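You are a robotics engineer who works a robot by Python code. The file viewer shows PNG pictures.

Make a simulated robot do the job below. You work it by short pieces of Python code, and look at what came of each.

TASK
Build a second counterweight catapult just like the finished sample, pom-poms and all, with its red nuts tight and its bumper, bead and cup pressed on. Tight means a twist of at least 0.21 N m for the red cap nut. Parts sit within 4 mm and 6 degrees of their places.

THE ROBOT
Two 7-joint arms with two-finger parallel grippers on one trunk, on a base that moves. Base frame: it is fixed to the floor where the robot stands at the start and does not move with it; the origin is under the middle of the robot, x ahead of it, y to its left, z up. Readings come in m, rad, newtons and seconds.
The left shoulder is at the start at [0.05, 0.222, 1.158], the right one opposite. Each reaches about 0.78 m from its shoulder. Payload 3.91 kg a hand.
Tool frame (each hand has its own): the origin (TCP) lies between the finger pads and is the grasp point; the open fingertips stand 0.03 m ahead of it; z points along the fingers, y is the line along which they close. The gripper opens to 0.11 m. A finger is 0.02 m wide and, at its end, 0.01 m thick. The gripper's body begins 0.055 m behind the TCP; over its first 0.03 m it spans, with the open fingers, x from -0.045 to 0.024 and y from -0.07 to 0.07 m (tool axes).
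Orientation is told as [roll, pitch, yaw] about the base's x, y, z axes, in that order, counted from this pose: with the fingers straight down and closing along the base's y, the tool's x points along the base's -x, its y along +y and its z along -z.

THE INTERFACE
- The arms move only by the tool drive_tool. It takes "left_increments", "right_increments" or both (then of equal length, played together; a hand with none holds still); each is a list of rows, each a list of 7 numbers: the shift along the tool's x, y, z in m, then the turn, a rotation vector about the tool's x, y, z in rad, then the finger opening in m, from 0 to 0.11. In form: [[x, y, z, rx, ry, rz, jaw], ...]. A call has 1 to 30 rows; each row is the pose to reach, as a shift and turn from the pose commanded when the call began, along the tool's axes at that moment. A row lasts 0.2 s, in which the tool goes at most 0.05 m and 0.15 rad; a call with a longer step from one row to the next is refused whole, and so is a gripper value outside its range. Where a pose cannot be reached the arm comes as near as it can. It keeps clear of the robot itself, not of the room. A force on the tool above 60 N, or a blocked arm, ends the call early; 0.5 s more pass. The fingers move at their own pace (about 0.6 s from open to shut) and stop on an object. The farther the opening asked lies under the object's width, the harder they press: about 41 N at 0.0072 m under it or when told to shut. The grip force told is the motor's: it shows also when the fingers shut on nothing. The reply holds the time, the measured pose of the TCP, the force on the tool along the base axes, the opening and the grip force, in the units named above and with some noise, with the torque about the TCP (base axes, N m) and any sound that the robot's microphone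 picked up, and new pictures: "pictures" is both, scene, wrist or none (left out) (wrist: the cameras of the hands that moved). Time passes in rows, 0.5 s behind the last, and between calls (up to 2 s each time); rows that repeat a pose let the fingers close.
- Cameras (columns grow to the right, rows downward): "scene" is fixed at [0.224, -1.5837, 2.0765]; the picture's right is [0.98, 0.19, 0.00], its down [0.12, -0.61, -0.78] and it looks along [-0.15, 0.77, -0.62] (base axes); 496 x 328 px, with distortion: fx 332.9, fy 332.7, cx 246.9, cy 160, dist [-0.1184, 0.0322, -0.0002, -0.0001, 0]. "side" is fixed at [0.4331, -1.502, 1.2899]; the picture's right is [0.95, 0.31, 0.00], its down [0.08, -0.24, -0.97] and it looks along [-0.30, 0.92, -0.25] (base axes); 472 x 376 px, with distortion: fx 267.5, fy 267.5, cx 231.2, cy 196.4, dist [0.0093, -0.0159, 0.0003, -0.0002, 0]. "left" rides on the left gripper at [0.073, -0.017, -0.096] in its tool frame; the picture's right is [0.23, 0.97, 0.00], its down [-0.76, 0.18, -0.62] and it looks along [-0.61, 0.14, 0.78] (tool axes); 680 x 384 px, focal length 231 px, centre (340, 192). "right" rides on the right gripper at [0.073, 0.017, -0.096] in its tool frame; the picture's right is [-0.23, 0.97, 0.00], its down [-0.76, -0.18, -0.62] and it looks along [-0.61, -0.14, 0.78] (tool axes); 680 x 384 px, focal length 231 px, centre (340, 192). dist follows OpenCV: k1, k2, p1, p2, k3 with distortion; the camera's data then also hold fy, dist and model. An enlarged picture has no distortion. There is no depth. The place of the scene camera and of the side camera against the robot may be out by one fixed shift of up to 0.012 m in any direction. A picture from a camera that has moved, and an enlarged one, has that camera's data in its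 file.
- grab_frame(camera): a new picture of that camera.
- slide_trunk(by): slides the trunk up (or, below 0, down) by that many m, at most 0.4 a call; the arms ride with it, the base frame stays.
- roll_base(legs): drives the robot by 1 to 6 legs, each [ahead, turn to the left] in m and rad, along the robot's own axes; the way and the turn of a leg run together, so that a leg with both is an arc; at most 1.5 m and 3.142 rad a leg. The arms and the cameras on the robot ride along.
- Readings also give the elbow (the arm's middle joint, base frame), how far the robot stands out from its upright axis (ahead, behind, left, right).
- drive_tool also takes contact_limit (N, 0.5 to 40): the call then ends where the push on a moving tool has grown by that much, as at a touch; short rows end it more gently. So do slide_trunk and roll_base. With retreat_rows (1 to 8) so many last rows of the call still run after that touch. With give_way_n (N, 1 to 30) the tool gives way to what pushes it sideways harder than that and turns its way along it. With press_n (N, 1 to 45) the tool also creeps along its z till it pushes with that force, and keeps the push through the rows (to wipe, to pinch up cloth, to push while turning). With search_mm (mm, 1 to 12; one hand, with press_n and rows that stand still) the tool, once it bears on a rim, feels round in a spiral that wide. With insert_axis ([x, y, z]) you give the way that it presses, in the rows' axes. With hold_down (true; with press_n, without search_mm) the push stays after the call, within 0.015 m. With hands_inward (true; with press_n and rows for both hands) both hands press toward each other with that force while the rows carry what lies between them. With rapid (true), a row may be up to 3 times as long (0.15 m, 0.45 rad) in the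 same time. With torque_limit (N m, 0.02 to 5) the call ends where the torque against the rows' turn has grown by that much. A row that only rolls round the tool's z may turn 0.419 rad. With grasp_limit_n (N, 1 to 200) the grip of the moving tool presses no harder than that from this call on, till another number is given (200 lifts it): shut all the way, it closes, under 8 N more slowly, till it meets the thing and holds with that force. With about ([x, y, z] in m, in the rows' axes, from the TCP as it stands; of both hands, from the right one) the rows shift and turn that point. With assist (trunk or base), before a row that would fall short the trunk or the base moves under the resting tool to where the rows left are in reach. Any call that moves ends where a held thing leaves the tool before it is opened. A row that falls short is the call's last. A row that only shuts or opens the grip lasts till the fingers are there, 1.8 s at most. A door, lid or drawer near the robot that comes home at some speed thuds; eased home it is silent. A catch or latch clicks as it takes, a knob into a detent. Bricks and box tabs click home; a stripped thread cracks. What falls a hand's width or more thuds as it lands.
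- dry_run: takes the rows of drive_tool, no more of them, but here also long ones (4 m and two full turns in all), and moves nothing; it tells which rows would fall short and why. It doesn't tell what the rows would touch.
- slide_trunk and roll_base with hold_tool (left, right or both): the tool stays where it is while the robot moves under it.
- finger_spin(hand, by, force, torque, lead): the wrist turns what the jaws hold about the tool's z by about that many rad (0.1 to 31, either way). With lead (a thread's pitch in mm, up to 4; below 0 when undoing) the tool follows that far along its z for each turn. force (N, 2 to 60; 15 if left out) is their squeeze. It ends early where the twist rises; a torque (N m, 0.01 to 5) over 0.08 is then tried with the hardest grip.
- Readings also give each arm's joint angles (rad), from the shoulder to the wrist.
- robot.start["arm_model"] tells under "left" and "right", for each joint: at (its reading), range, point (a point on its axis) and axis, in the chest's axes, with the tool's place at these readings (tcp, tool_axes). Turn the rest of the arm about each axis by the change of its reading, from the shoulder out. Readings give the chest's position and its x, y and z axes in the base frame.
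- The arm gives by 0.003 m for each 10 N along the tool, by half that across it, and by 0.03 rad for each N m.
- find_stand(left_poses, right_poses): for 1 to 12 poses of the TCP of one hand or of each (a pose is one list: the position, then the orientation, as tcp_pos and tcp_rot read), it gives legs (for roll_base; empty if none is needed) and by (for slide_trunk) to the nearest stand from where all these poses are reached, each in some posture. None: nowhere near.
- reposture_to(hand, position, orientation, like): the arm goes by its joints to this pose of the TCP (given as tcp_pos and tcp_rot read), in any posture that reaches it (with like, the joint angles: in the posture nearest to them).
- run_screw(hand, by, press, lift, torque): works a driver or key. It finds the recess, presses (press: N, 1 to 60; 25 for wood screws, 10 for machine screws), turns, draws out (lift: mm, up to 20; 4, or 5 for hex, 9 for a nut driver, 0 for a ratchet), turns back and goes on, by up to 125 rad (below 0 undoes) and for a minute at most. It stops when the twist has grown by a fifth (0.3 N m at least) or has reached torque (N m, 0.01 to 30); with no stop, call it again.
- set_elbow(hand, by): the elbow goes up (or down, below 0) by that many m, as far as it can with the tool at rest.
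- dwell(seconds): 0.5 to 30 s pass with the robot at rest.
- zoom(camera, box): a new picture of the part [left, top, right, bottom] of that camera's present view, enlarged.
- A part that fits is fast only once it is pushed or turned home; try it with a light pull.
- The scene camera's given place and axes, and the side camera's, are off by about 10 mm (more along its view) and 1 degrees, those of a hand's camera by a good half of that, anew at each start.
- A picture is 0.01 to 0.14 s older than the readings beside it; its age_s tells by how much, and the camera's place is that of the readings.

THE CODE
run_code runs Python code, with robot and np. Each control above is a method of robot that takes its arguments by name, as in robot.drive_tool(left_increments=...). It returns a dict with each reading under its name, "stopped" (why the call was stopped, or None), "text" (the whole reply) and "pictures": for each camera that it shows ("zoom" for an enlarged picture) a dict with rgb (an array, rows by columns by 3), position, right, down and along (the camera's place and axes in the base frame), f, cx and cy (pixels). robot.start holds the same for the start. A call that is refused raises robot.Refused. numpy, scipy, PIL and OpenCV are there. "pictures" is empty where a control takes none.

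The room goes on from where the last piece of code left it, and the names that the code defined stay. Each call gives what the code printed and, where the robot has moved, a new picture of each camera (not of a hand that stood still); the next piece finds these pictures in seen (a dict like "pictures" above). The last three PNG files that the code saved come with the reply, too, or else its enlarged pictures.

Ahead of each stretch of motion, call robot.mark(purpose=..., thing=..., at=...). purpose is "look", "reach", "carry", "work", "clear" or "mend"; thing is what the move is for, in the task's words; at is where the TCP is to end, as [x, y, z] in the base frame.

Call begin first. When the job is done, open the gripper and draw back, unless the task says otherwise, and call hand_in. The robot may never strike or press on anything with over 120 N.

Request:
begin()

```text
The code runs in /workdir/runs/start0.
time_s: 0.0
left_tcp_pos: [0.3656, 0.1713, 1.1453]
left_tcp_rot: [0.0, -0.003, 0.0]
left_wrist_force: [-0.7, -0.3, 0.0]
left_wrist_torque: [0.0, 0.01, 0.01]
left_gripper_width: 0.1101
left_grip_force: 0.0
left_joint angles: [1.854, 0.782, -1.288, 1.934, -1.19, 1.934, -1.89]
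left_elbow: [0.2641, 0.4189, 1.225]
right_tcp_pos: [0.3752, -0.1498, 1.1643]
right_tcp_rot: [0.001, -0.002, 0.001]
right_wrist_force: [-1.6, -0.3, 0.2]
right_wrist_torque: [-0.02, -0.02, -0.01]
right_gripper_width: 0.1101
right_grip_force: 0.0
right_joint angles: [1.894, 0.686, -1.292, 1.84, -1.176, 1.951, -1.874]
right_elbow: [0.2769, -0.3987, 1.2404]
trunk travel left (down, up): [-0.4, 0.082]
robot x, y, heading: [0.0004, -0.0001, -0.001]
stands out: [0.42, 0.293, 0.484, 0.462]
chest position: [0.0002, 0.0007, 1.1572]
chest axes: [[1.0, 0.0, 0.0], [0.0, 1.0, 0.0], [0.0, 0.0, 1.0]]
at 0 s; pictures: scene, right, left, side
```

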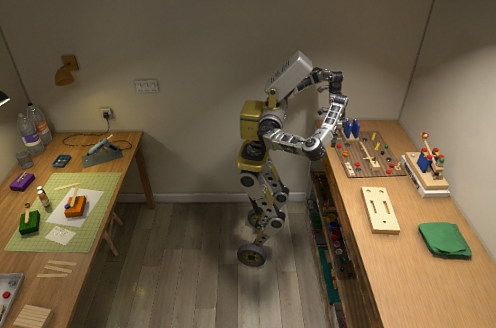

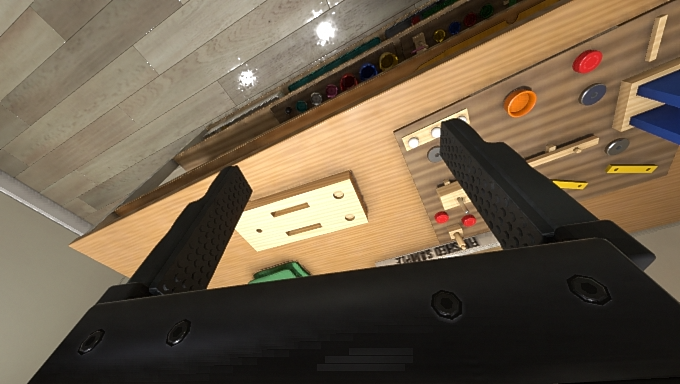

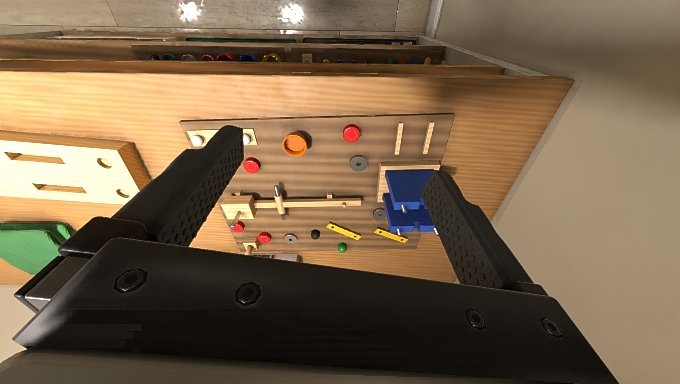

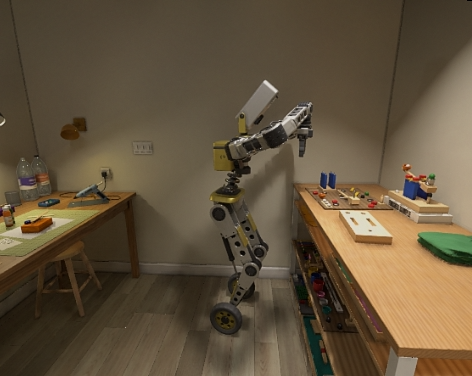

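```python
from PIL import Image
import cv2, os
print(robot.start.keys())
print(robot.start['arm_model'])
def sv(p,name): Image.fromarray(p['rgb']).save(name)
r=robot.zoom(camera='scene',box=[390,120,470,200]); a=r['pictures']['zoom']; print(r['text']); print({k:v for k,v in a.items() if k!='rgb'},a['rgb'].shape)
r=robot.zoom(camera='side',box=[380,150,460,230])
r=robot.zoom(camera='scene',box=[325,110,415,190])
```

```text
dict_keys(['stopped', 'text', 'time_s', 'left_tcp_pos', 'left_tcp_rot', 'left_wrist_force', 'left_wrist_torque', 'left_gripper_width', 'left_grip_force', 'left_joint angles', 'left_elbow', 'right_tcp_pos', 'right_tcp_rot', 'right_wrist_force', 'right_wrist_torque', 'right_gripper_width', 'right_grip_force', 'right_joint angles', 'right_elbow', 'trunk travel left (down, up)', 'robot x, y, heading', 'stands out', 'chest position', 'chest axes', 'pictures', 'arm_model'])
{'left': {'at': [1.85337, 0.78278, -1.28858, 1.9347, -1.19119, 1.93435, -1.88932], 'range': [[-1.15192, 2.96706], [-0.40143, 2.56563], [-2.56563, 2.56563], [0.03491, 2.51327], [-2.86234, 2.86234], [-2.00713, 2.00713], [-3.00197, 3.00197]], 'point': [[0.05, 0.1578, 0.0], [0.05, 0.2222, 0.0], [0.1108, 0.2852, 0.0176], [0.2641, 0.4185, 0.0679], [0.3079, 0.3451, 0.1077], [0.3653, 0.1713, 0.1774], [0.3653, 0.1713, 0.1224]], 'axis': [[0.0, -1.0, 0.0], [-0.2788, 0.0, 0.9604], [-0.6809, -0.7052, -0.1976], [0.4564, -0.1975, -0.8676], [-0.293, 0.8873, -0.3561], [0.9495, 0.3139, 0.0008], [-0.0009, 0.0003, 1.0]], 'slides': [False, False, False, False, False, False, False], 'tcp': [0.3655, 0.1712, -0.0126], 'tool_axes': [[-1.0, -0.0007, -0.0009], [-0.0007, 1.0, -0.0003], [0.0009, -0.0003, -1.0]]}, 'right': {'at': [1.89351, 0.68609, -1.29242, 1.83993, -1.17565, 1.95215, -1.87466], 'range': [[-1.15192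, 2.96706], [-0.40143, 2.56563], [-2.56563, 2.56563], [0.03491, 2.51327], [-2.86234, 2.86234], [-2.00713, 2.00713], [-3.00197, 3.00197]], 'point': [[0.05, -0.1578, 0.0], [0.05, -0.2222, 0.0], [0.1155, -0.2788, 0.0219], [0.2782, -0.3959, 0.0821], [0.3206, -0.3225, 0.1235], [0.375, -0.1491, 0.1964], [0.375, -0.1491, 0.1414]], 'axis': [[0.0, -1.0, 0.0], [0.3171, 0.0, -0.9484], [0.7338, -0.6335, 0.2454], [-0.47, -0.2127, 0.8567], [0.2778, 0.8856, 0.3723], [-0.9542, 0.2993, 0.0], [0.0, 0.0001, -1.0]], 'slides': [False, False, False, False, False, False, False], 'tcp': [0.3749, -0.1491, 0.0064], 'tool_axes': [[-1.0, 0.0001, 0.0], [0.0001, 1.0, 0.0001], [0.0, 0.0001, -1.0]]}}
3.84 times; it has an f, cx and cy of its own
{'position': array([ 0.224 , -1.5837,  2.0765]), 'right': array([0.9815, 0.1914, 0.    ]), 'down': array([ 0.1189, -0.6101, -0.7834]), 'along': array([-0.1499,  0.7689, -0.6216]), 'f': 1277.0, 'cx': -484.5, 'cy': 161.9, 'age_s': 0.105} (324, 496, 3)
at 0 s; pictures: 002_zoom.png, 003_zoom.png, 004_zoom.png
```

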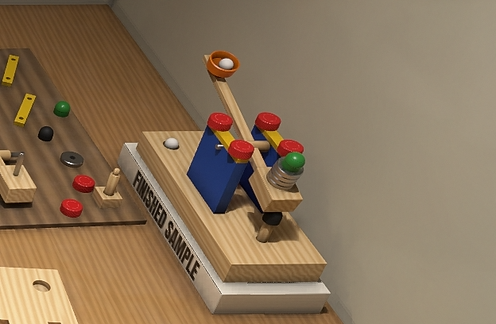

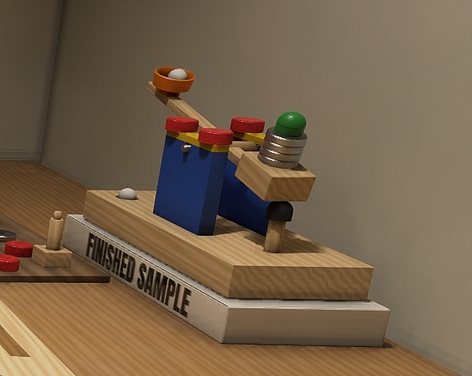

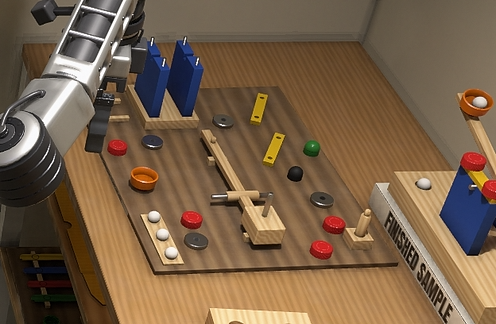

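```python
def Z(cam,box,name=None,scale=2):
    r=robot.zoom(camera=cam,box=box); a=r['pictures']['zoom']
    if name:
        im=Image.fromarray(a['rgb']); im=im.resize((int(im.width*scale),int(im.height*scale)),Image.LANCZOS); im.save(name)
    return a
z1=Z('scene',[400,125,456,181],'a.png',2.5)
z2=Z('side',[392,158,452,206],'b.png',2.2)
z3=Z('scene',[345,175,425,240],'c.png',2)
print(z1['f'],z2['f'],z3['f'])
```

```text
1838.8 2083.3 1582.4
at 0 s; pictures: a.png, b.png, c.png
```

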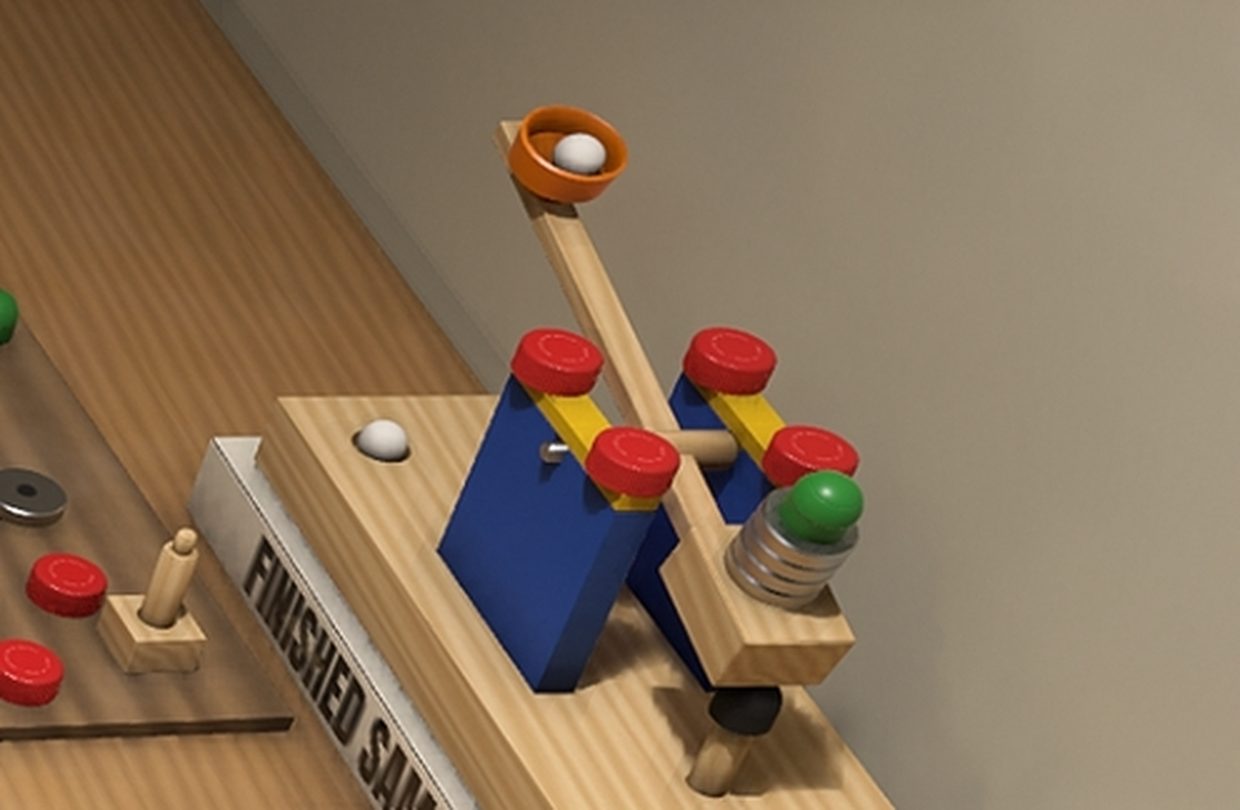

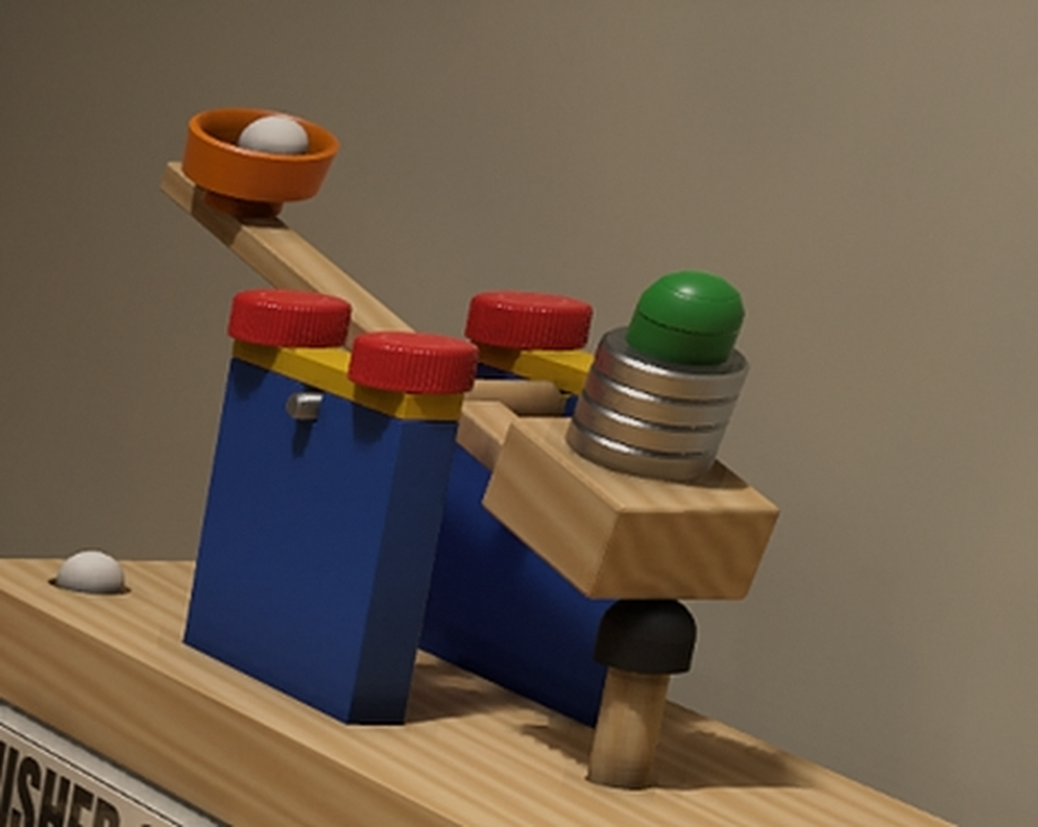

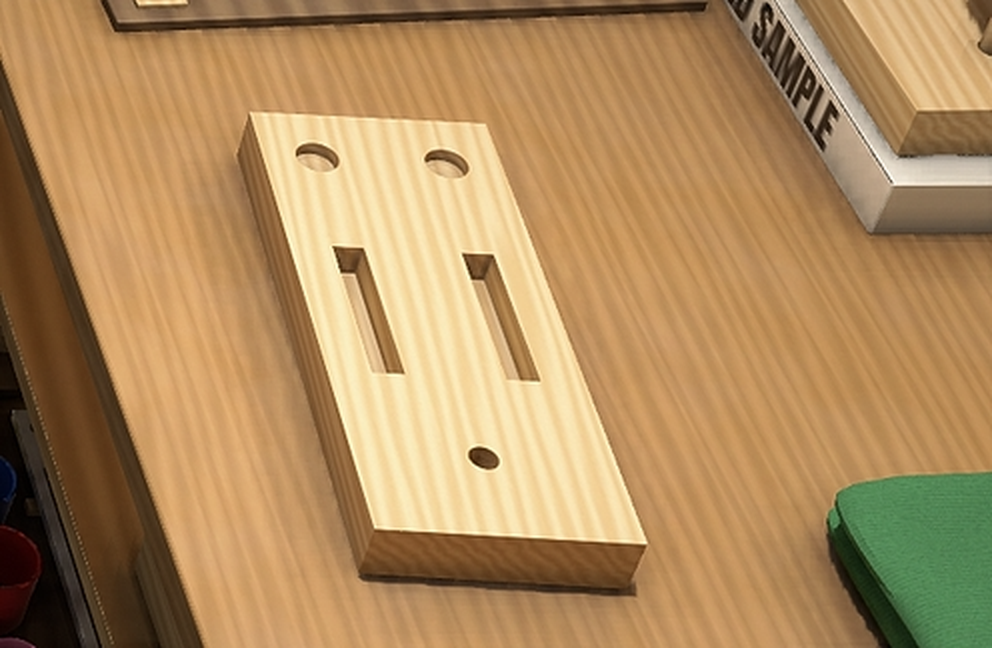

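```python
z4=Z('left',[170,100,330,260],'a.png',1.7)
z5=Z('left',[310,100,470,260],'b.png',1.7)
z6=Z('right',[230,150,390,260],'c.png',1.7)
print(z4['f'],z5['f'],z6['f'])
```

```text
554.6 554.6 806.8
at 0 s; pictures: a.png, b.png, c.png
```

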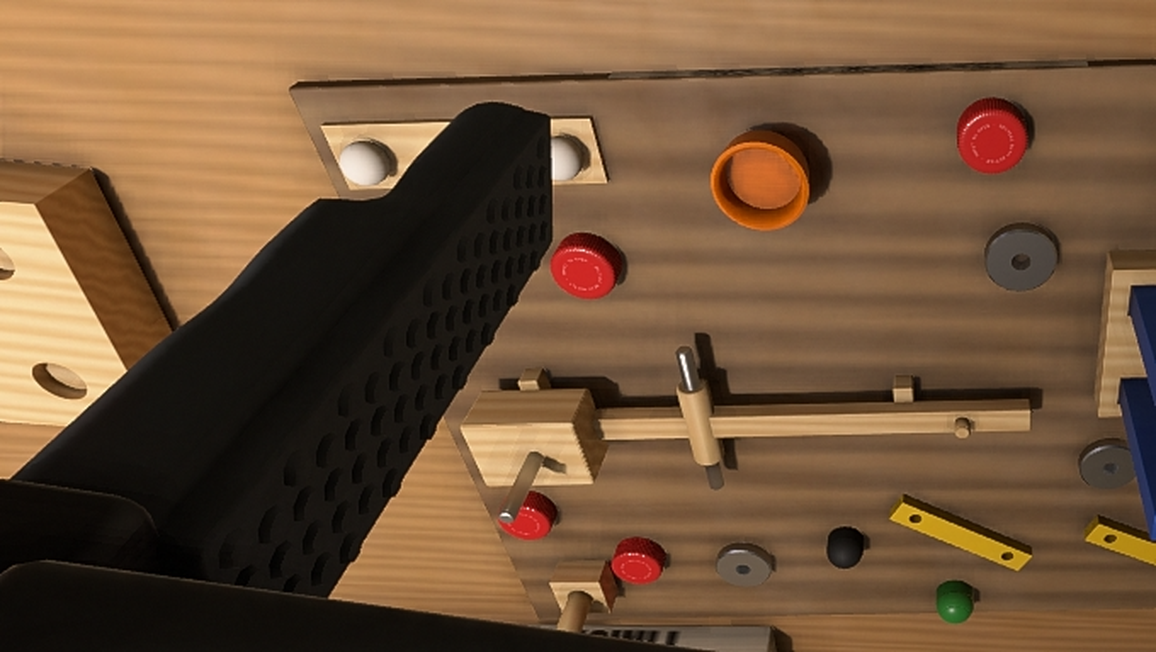

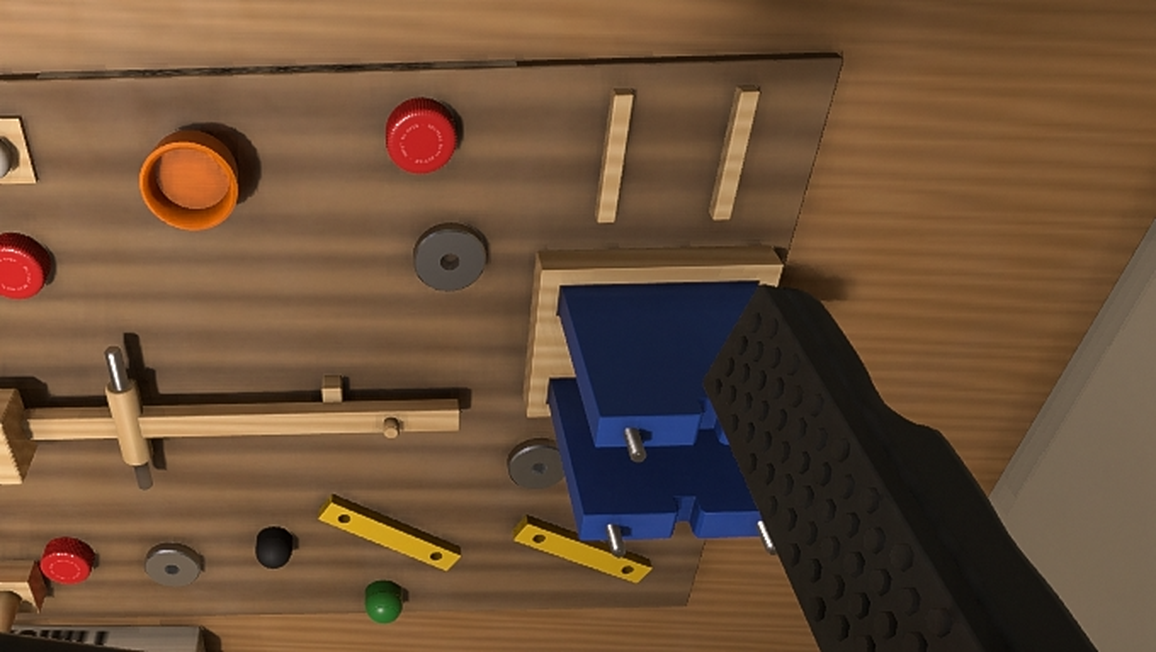

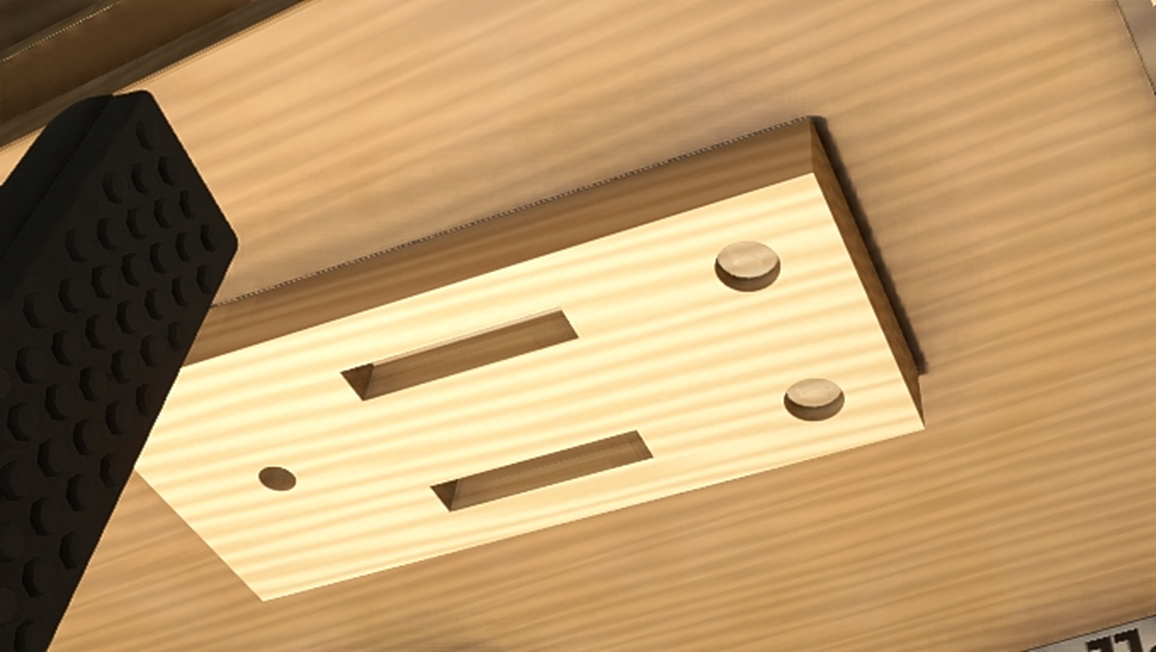

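```python
from scipy.spatial.transform import Rotation as Rot
from scipy.optimize import least_squares
np.set_printoptions(precision=4,suppress=True,linewidth=160)
def ray(c,uv,s=1):
    u=(uv[0]+0.5)/s-0.5; v=(uv[1]+0.5)/s-0.5
    d=np.array(c['along'])+np.array(c['right'])*(u-c['cx'])/c['f']+np.array(c['down'])*(v-c['cy'])/c['f']
    return np.array(c['position']),d/np.linalg.norm(d)
def tri(*rs):
    A=np.zeros((3,3));b=np.zeros(3)
    for o,d in rs:
        M=np.eye(3)-np.outer(d,d);A+=M;b+=M@o
    p=np.linalg.solve(A,b)
    return p,[round(float(np.linalg.norm((np.eye(3)-np.outer(d,d))@(p-o))),4) for o,d in rs]
def onz(r,z):
    o,d=r; return o+d*(z-o[2])/d[2]
def proj(c,p,s=1):
    q=np.array(p)-np.array(c['position'])
    z=q@np.array(c['along'])
    return np.stack([(c['cx']+c['f']*(q@np.array(c['right']))/z+0.5)*s-0.5,(c['cy']+c['f']*(q@np.array(c['down']))/z+0.5)*s-0.5],-1)
for n,a,b in [('c1',(249,112),(815,173)),('c2',(487,124),(925,428)),('c3',(647,545),(263,601)),('hole',(483,457),(277,478)),('d1',(317,156),(747,266)),('d2',(446,163),(814,399)),
   ('s1a',(332,246),(561,309)),('s1b',(362,248),(578,337)),('s1c',(404,374),(362,400)),('s1d',(373,372),(340,373)),
   ('s2a',(463,253),(637,430)),('s2b',(493,255),(653,457)),('s2c',(540,381),(450,511)),('s2d',(509,379),(430,487)),('c1bot',(237,153),(811,117))]:
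    print(n,*tri(ray(z3,a,2),ray(z6,b,1.7)))
print({k:(v if k!='rgb' else v.shape) for k,v in z6.items()})
print({k:(v if k!='rgb' else v.shape) for k,v in robot.start['pictures']['scene'].items()})
# sample
for n,a,b in [('bead',(827,500),(692,305)),('pomcup',(580,153),(274,140)),('pom',(382,440),(90,575)),('nut1',(558,348),(290,298)),('nut2',(633,447),(414,340)),('nut3',(730,346),(530,299)),
  ('up_b1',(438,550),(183,642)),('up_b2',(535,691),(350,722)),('up_b3',(573,691),(404,723)),('blk1',(745,643),(622,510)),('blk2',(853,640),(779,512)),('blk3',(822,683),(746,598)),('blk4',(715,686),(590,598)),('tip',(499,122),(168,163)),('axle',(548,452),(295,406))]:
    print(n,*tri(ray(z1,a,2.5),ray(z2,b,2.2)))
```

```text
c1 [ 0.5874 -0.1785  0.8544] [0.002, 0.002]
c2 [ 0.7202 -0.161   0.8566] [0.0057, 0.0057]
c3 [ 0.7505 -0.4714  0.8695] [0.005, 0.005]
hole [ 0.6789 -0.4298  0.8684] [0.0031, 0.0031]
d1 [ 0.6208 -0.212   0.8582] [0.0024, 0.0024]
d2 [ 0.6921 -0.202   0.8588] [0.0047, 0.0047]
s1a [ 0.6216 -0.286   0.8619] [0.0029, 0.0029]
s1b [ 0.6372 -0.2842  0.8617] [0.0029, 0.0029]
s1c [ 0.6471 -0.378   0.8658] [0.0025, 0.0025]
s1d [ 0.6313 -0.3802  0.8661] [0.0021, 0.0021]
s2a [ 0.6908 -0.2764  0.8618] [0.0041, 0.0041]
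s2b [ 0.7068 -0.2744  0.8621] [0.0048, 0.0048]
s2c [ 0.7162 -0.3678  0.8659] [0.0043, 0.0043]
s2d [ 0.7003 -0.3704  0.8662] [0.0037, 0.0037]
c1bot [ 0.5865 -0.1781  0.8211] [0.0006, 0.0006]
{'position': array([ 0.3028, -0.1327,  1.2615]), 'right': array([0.2282, 0.9736, 0.    ]), 'down': array([ 0.7605, -0.1782,  0.6244]), 'along': array([ 0.6079, -0.1425, -0.7811]), 'f': 806.8, 'cx': 444.7, 'cy': 146.6, 'age_s': 0.024, 'rgb': (384, 680, 3)}
{'position': array([ 0.224 , -1.5837,  2.0765]), 'right': array([0.9815, 0.1914, 0.    ]), 'down': array([ 0.1189, -0.6101, -0.7834]), 'along': array([-0.1499,  0.7689, -0.6216]), 'f': 332.9, 'cx': 246.9, 'cy': 160.0, 'fy': 332.7, 'dist': array([-0.1184,  0.0322, -0.0002, -0.0001,  0.    ]), 'model': 'radial', 'age_s': 0.105, 'rgb': (328, 496, 3)}
bead [ 0.917  -0.1784  1.0922] [0.017, 0.017]
pomcup [0.8737 0.0072 1.1063] [0.0172, 0.0172]
pom [ 0.839  -0.0124  0.9799] [0.0162, 0.0162]
nut1 [ 0.8596 -0.0753  1.0734] [0.0162, 0.0162]
nut2 [ 0.8728 -0.1315  1.0725] [0.0161, 0.0161]
nut3 [ 0.9203 -0.0628  1.0743] [0.017, 0.017]
up_b1 [ 0.8483 -0.0743  0.9756] [0.0164, 0.0164]
up_b2 [ 0.8672 -0.1519  0.9741] [0.0159, 0.0159]
up_b3 [ 0.8805 -0.1494  0.9743] [0.0162, 0.0162]
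blk1 [ 0.9022 -0.201   1.044 ] [0.0165, 0.0165]
blk2 [ 0.9389 -0.1917  1.044 ] [0.0172, 0.0172]
blk3 [ 0.9371 -0.1887  1.0215] [0.0176, 0.0176]
blk4 [ 0.9009 -0.197   1.0208] [0.017, 0.017]
tip [0.8574 0.0444 1.0936] [0.0168, 0.0168]
axle [ 0.8561 -0.1079  1.0496] [0.0167, 0.0167]
at 0 s; pictures: none, as the robot has not moved
```

```python
z7=Z('scene',[330,115,390,155],'a.png',2.4)
z8=Z('scene',[340,142,412,182],'b.png',2.4)
z9=Z('side',[305,165,395,220],'c.png',2.6)
print(z7['f'],z8['f'],z9['f'])
```

```text
2625.8 2169.4 1403.9
at 0 s; pictures: a.png, b.png, c.png
```

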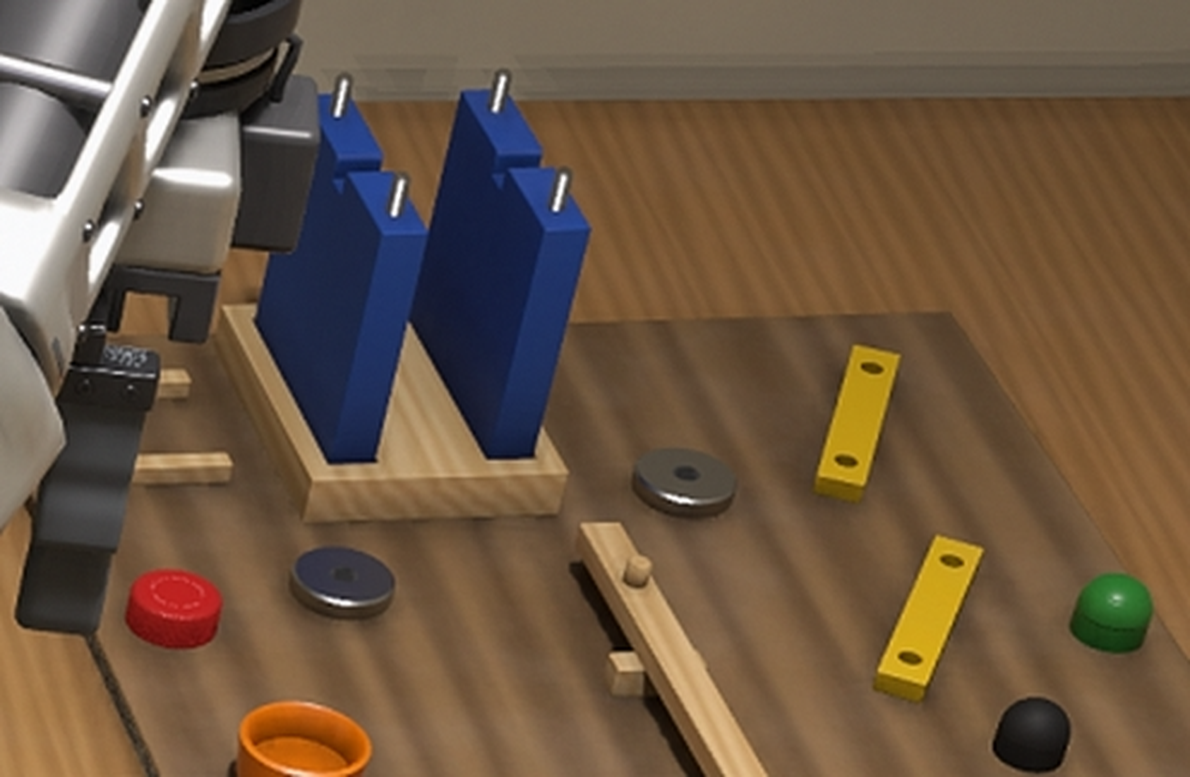

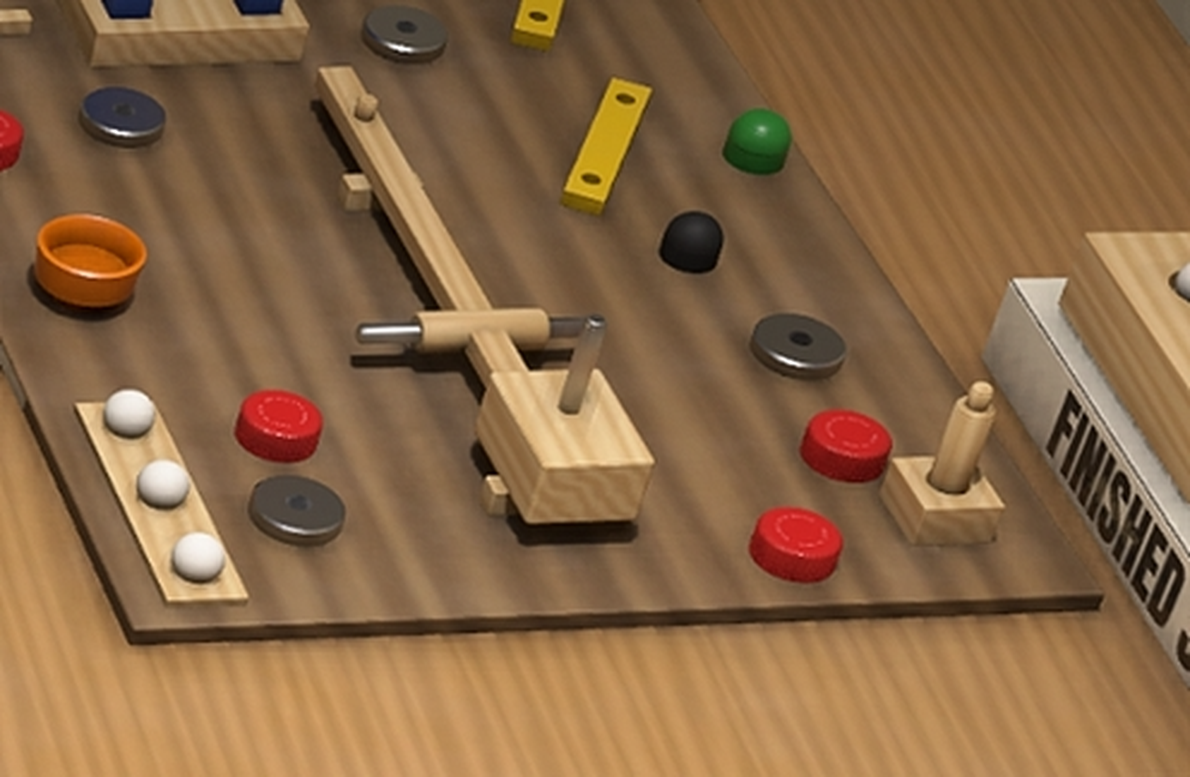

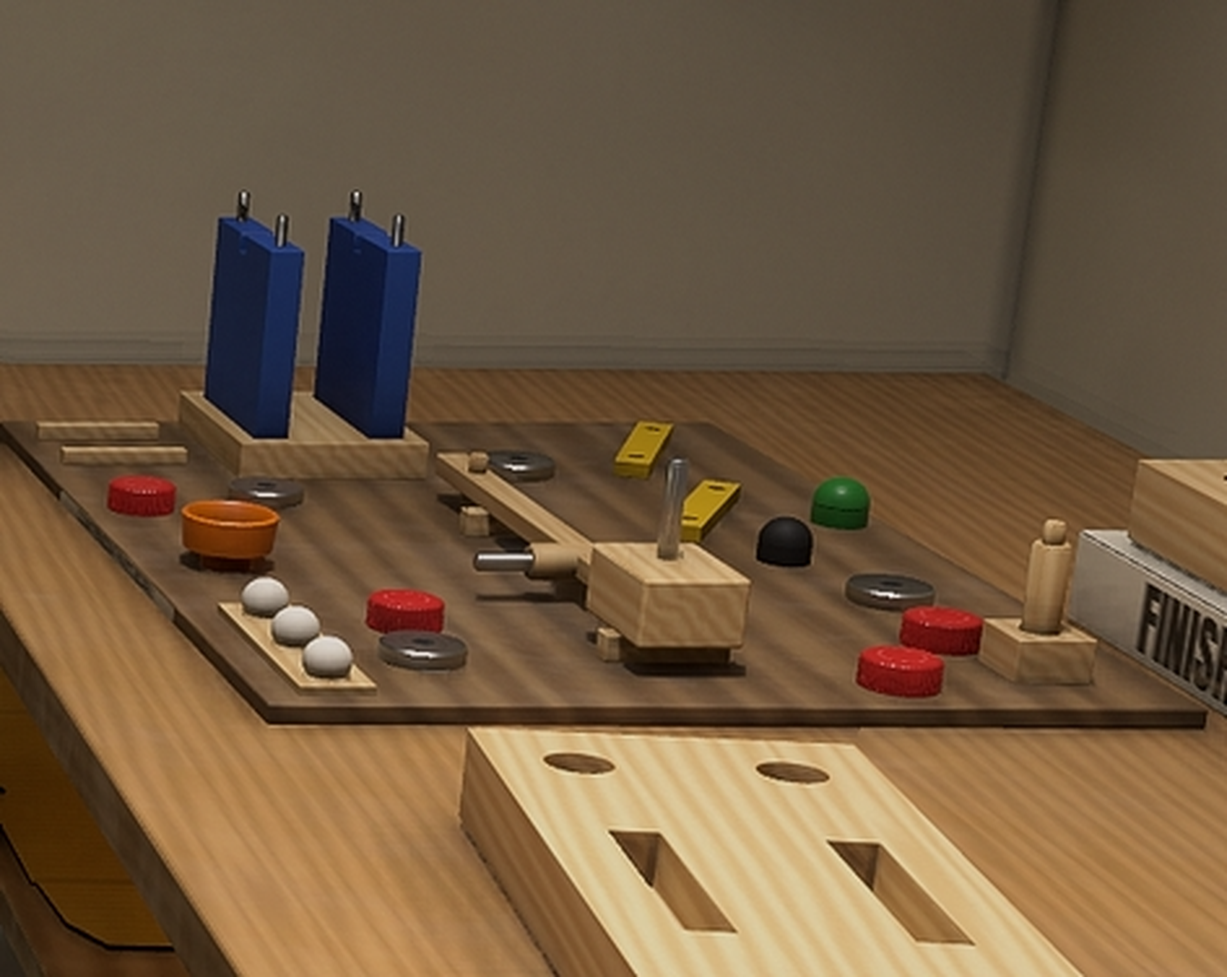

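```python
z10=Z('right',[380,100,520,260],'a.png',2)
z11=Z('right',[500,20,680,200],'b.png',2)
z12=Z('left',[0,110,160,220],'c.png',1.7)
```

```text
at 0 s; pictures: a.png, b.png, c.png
```

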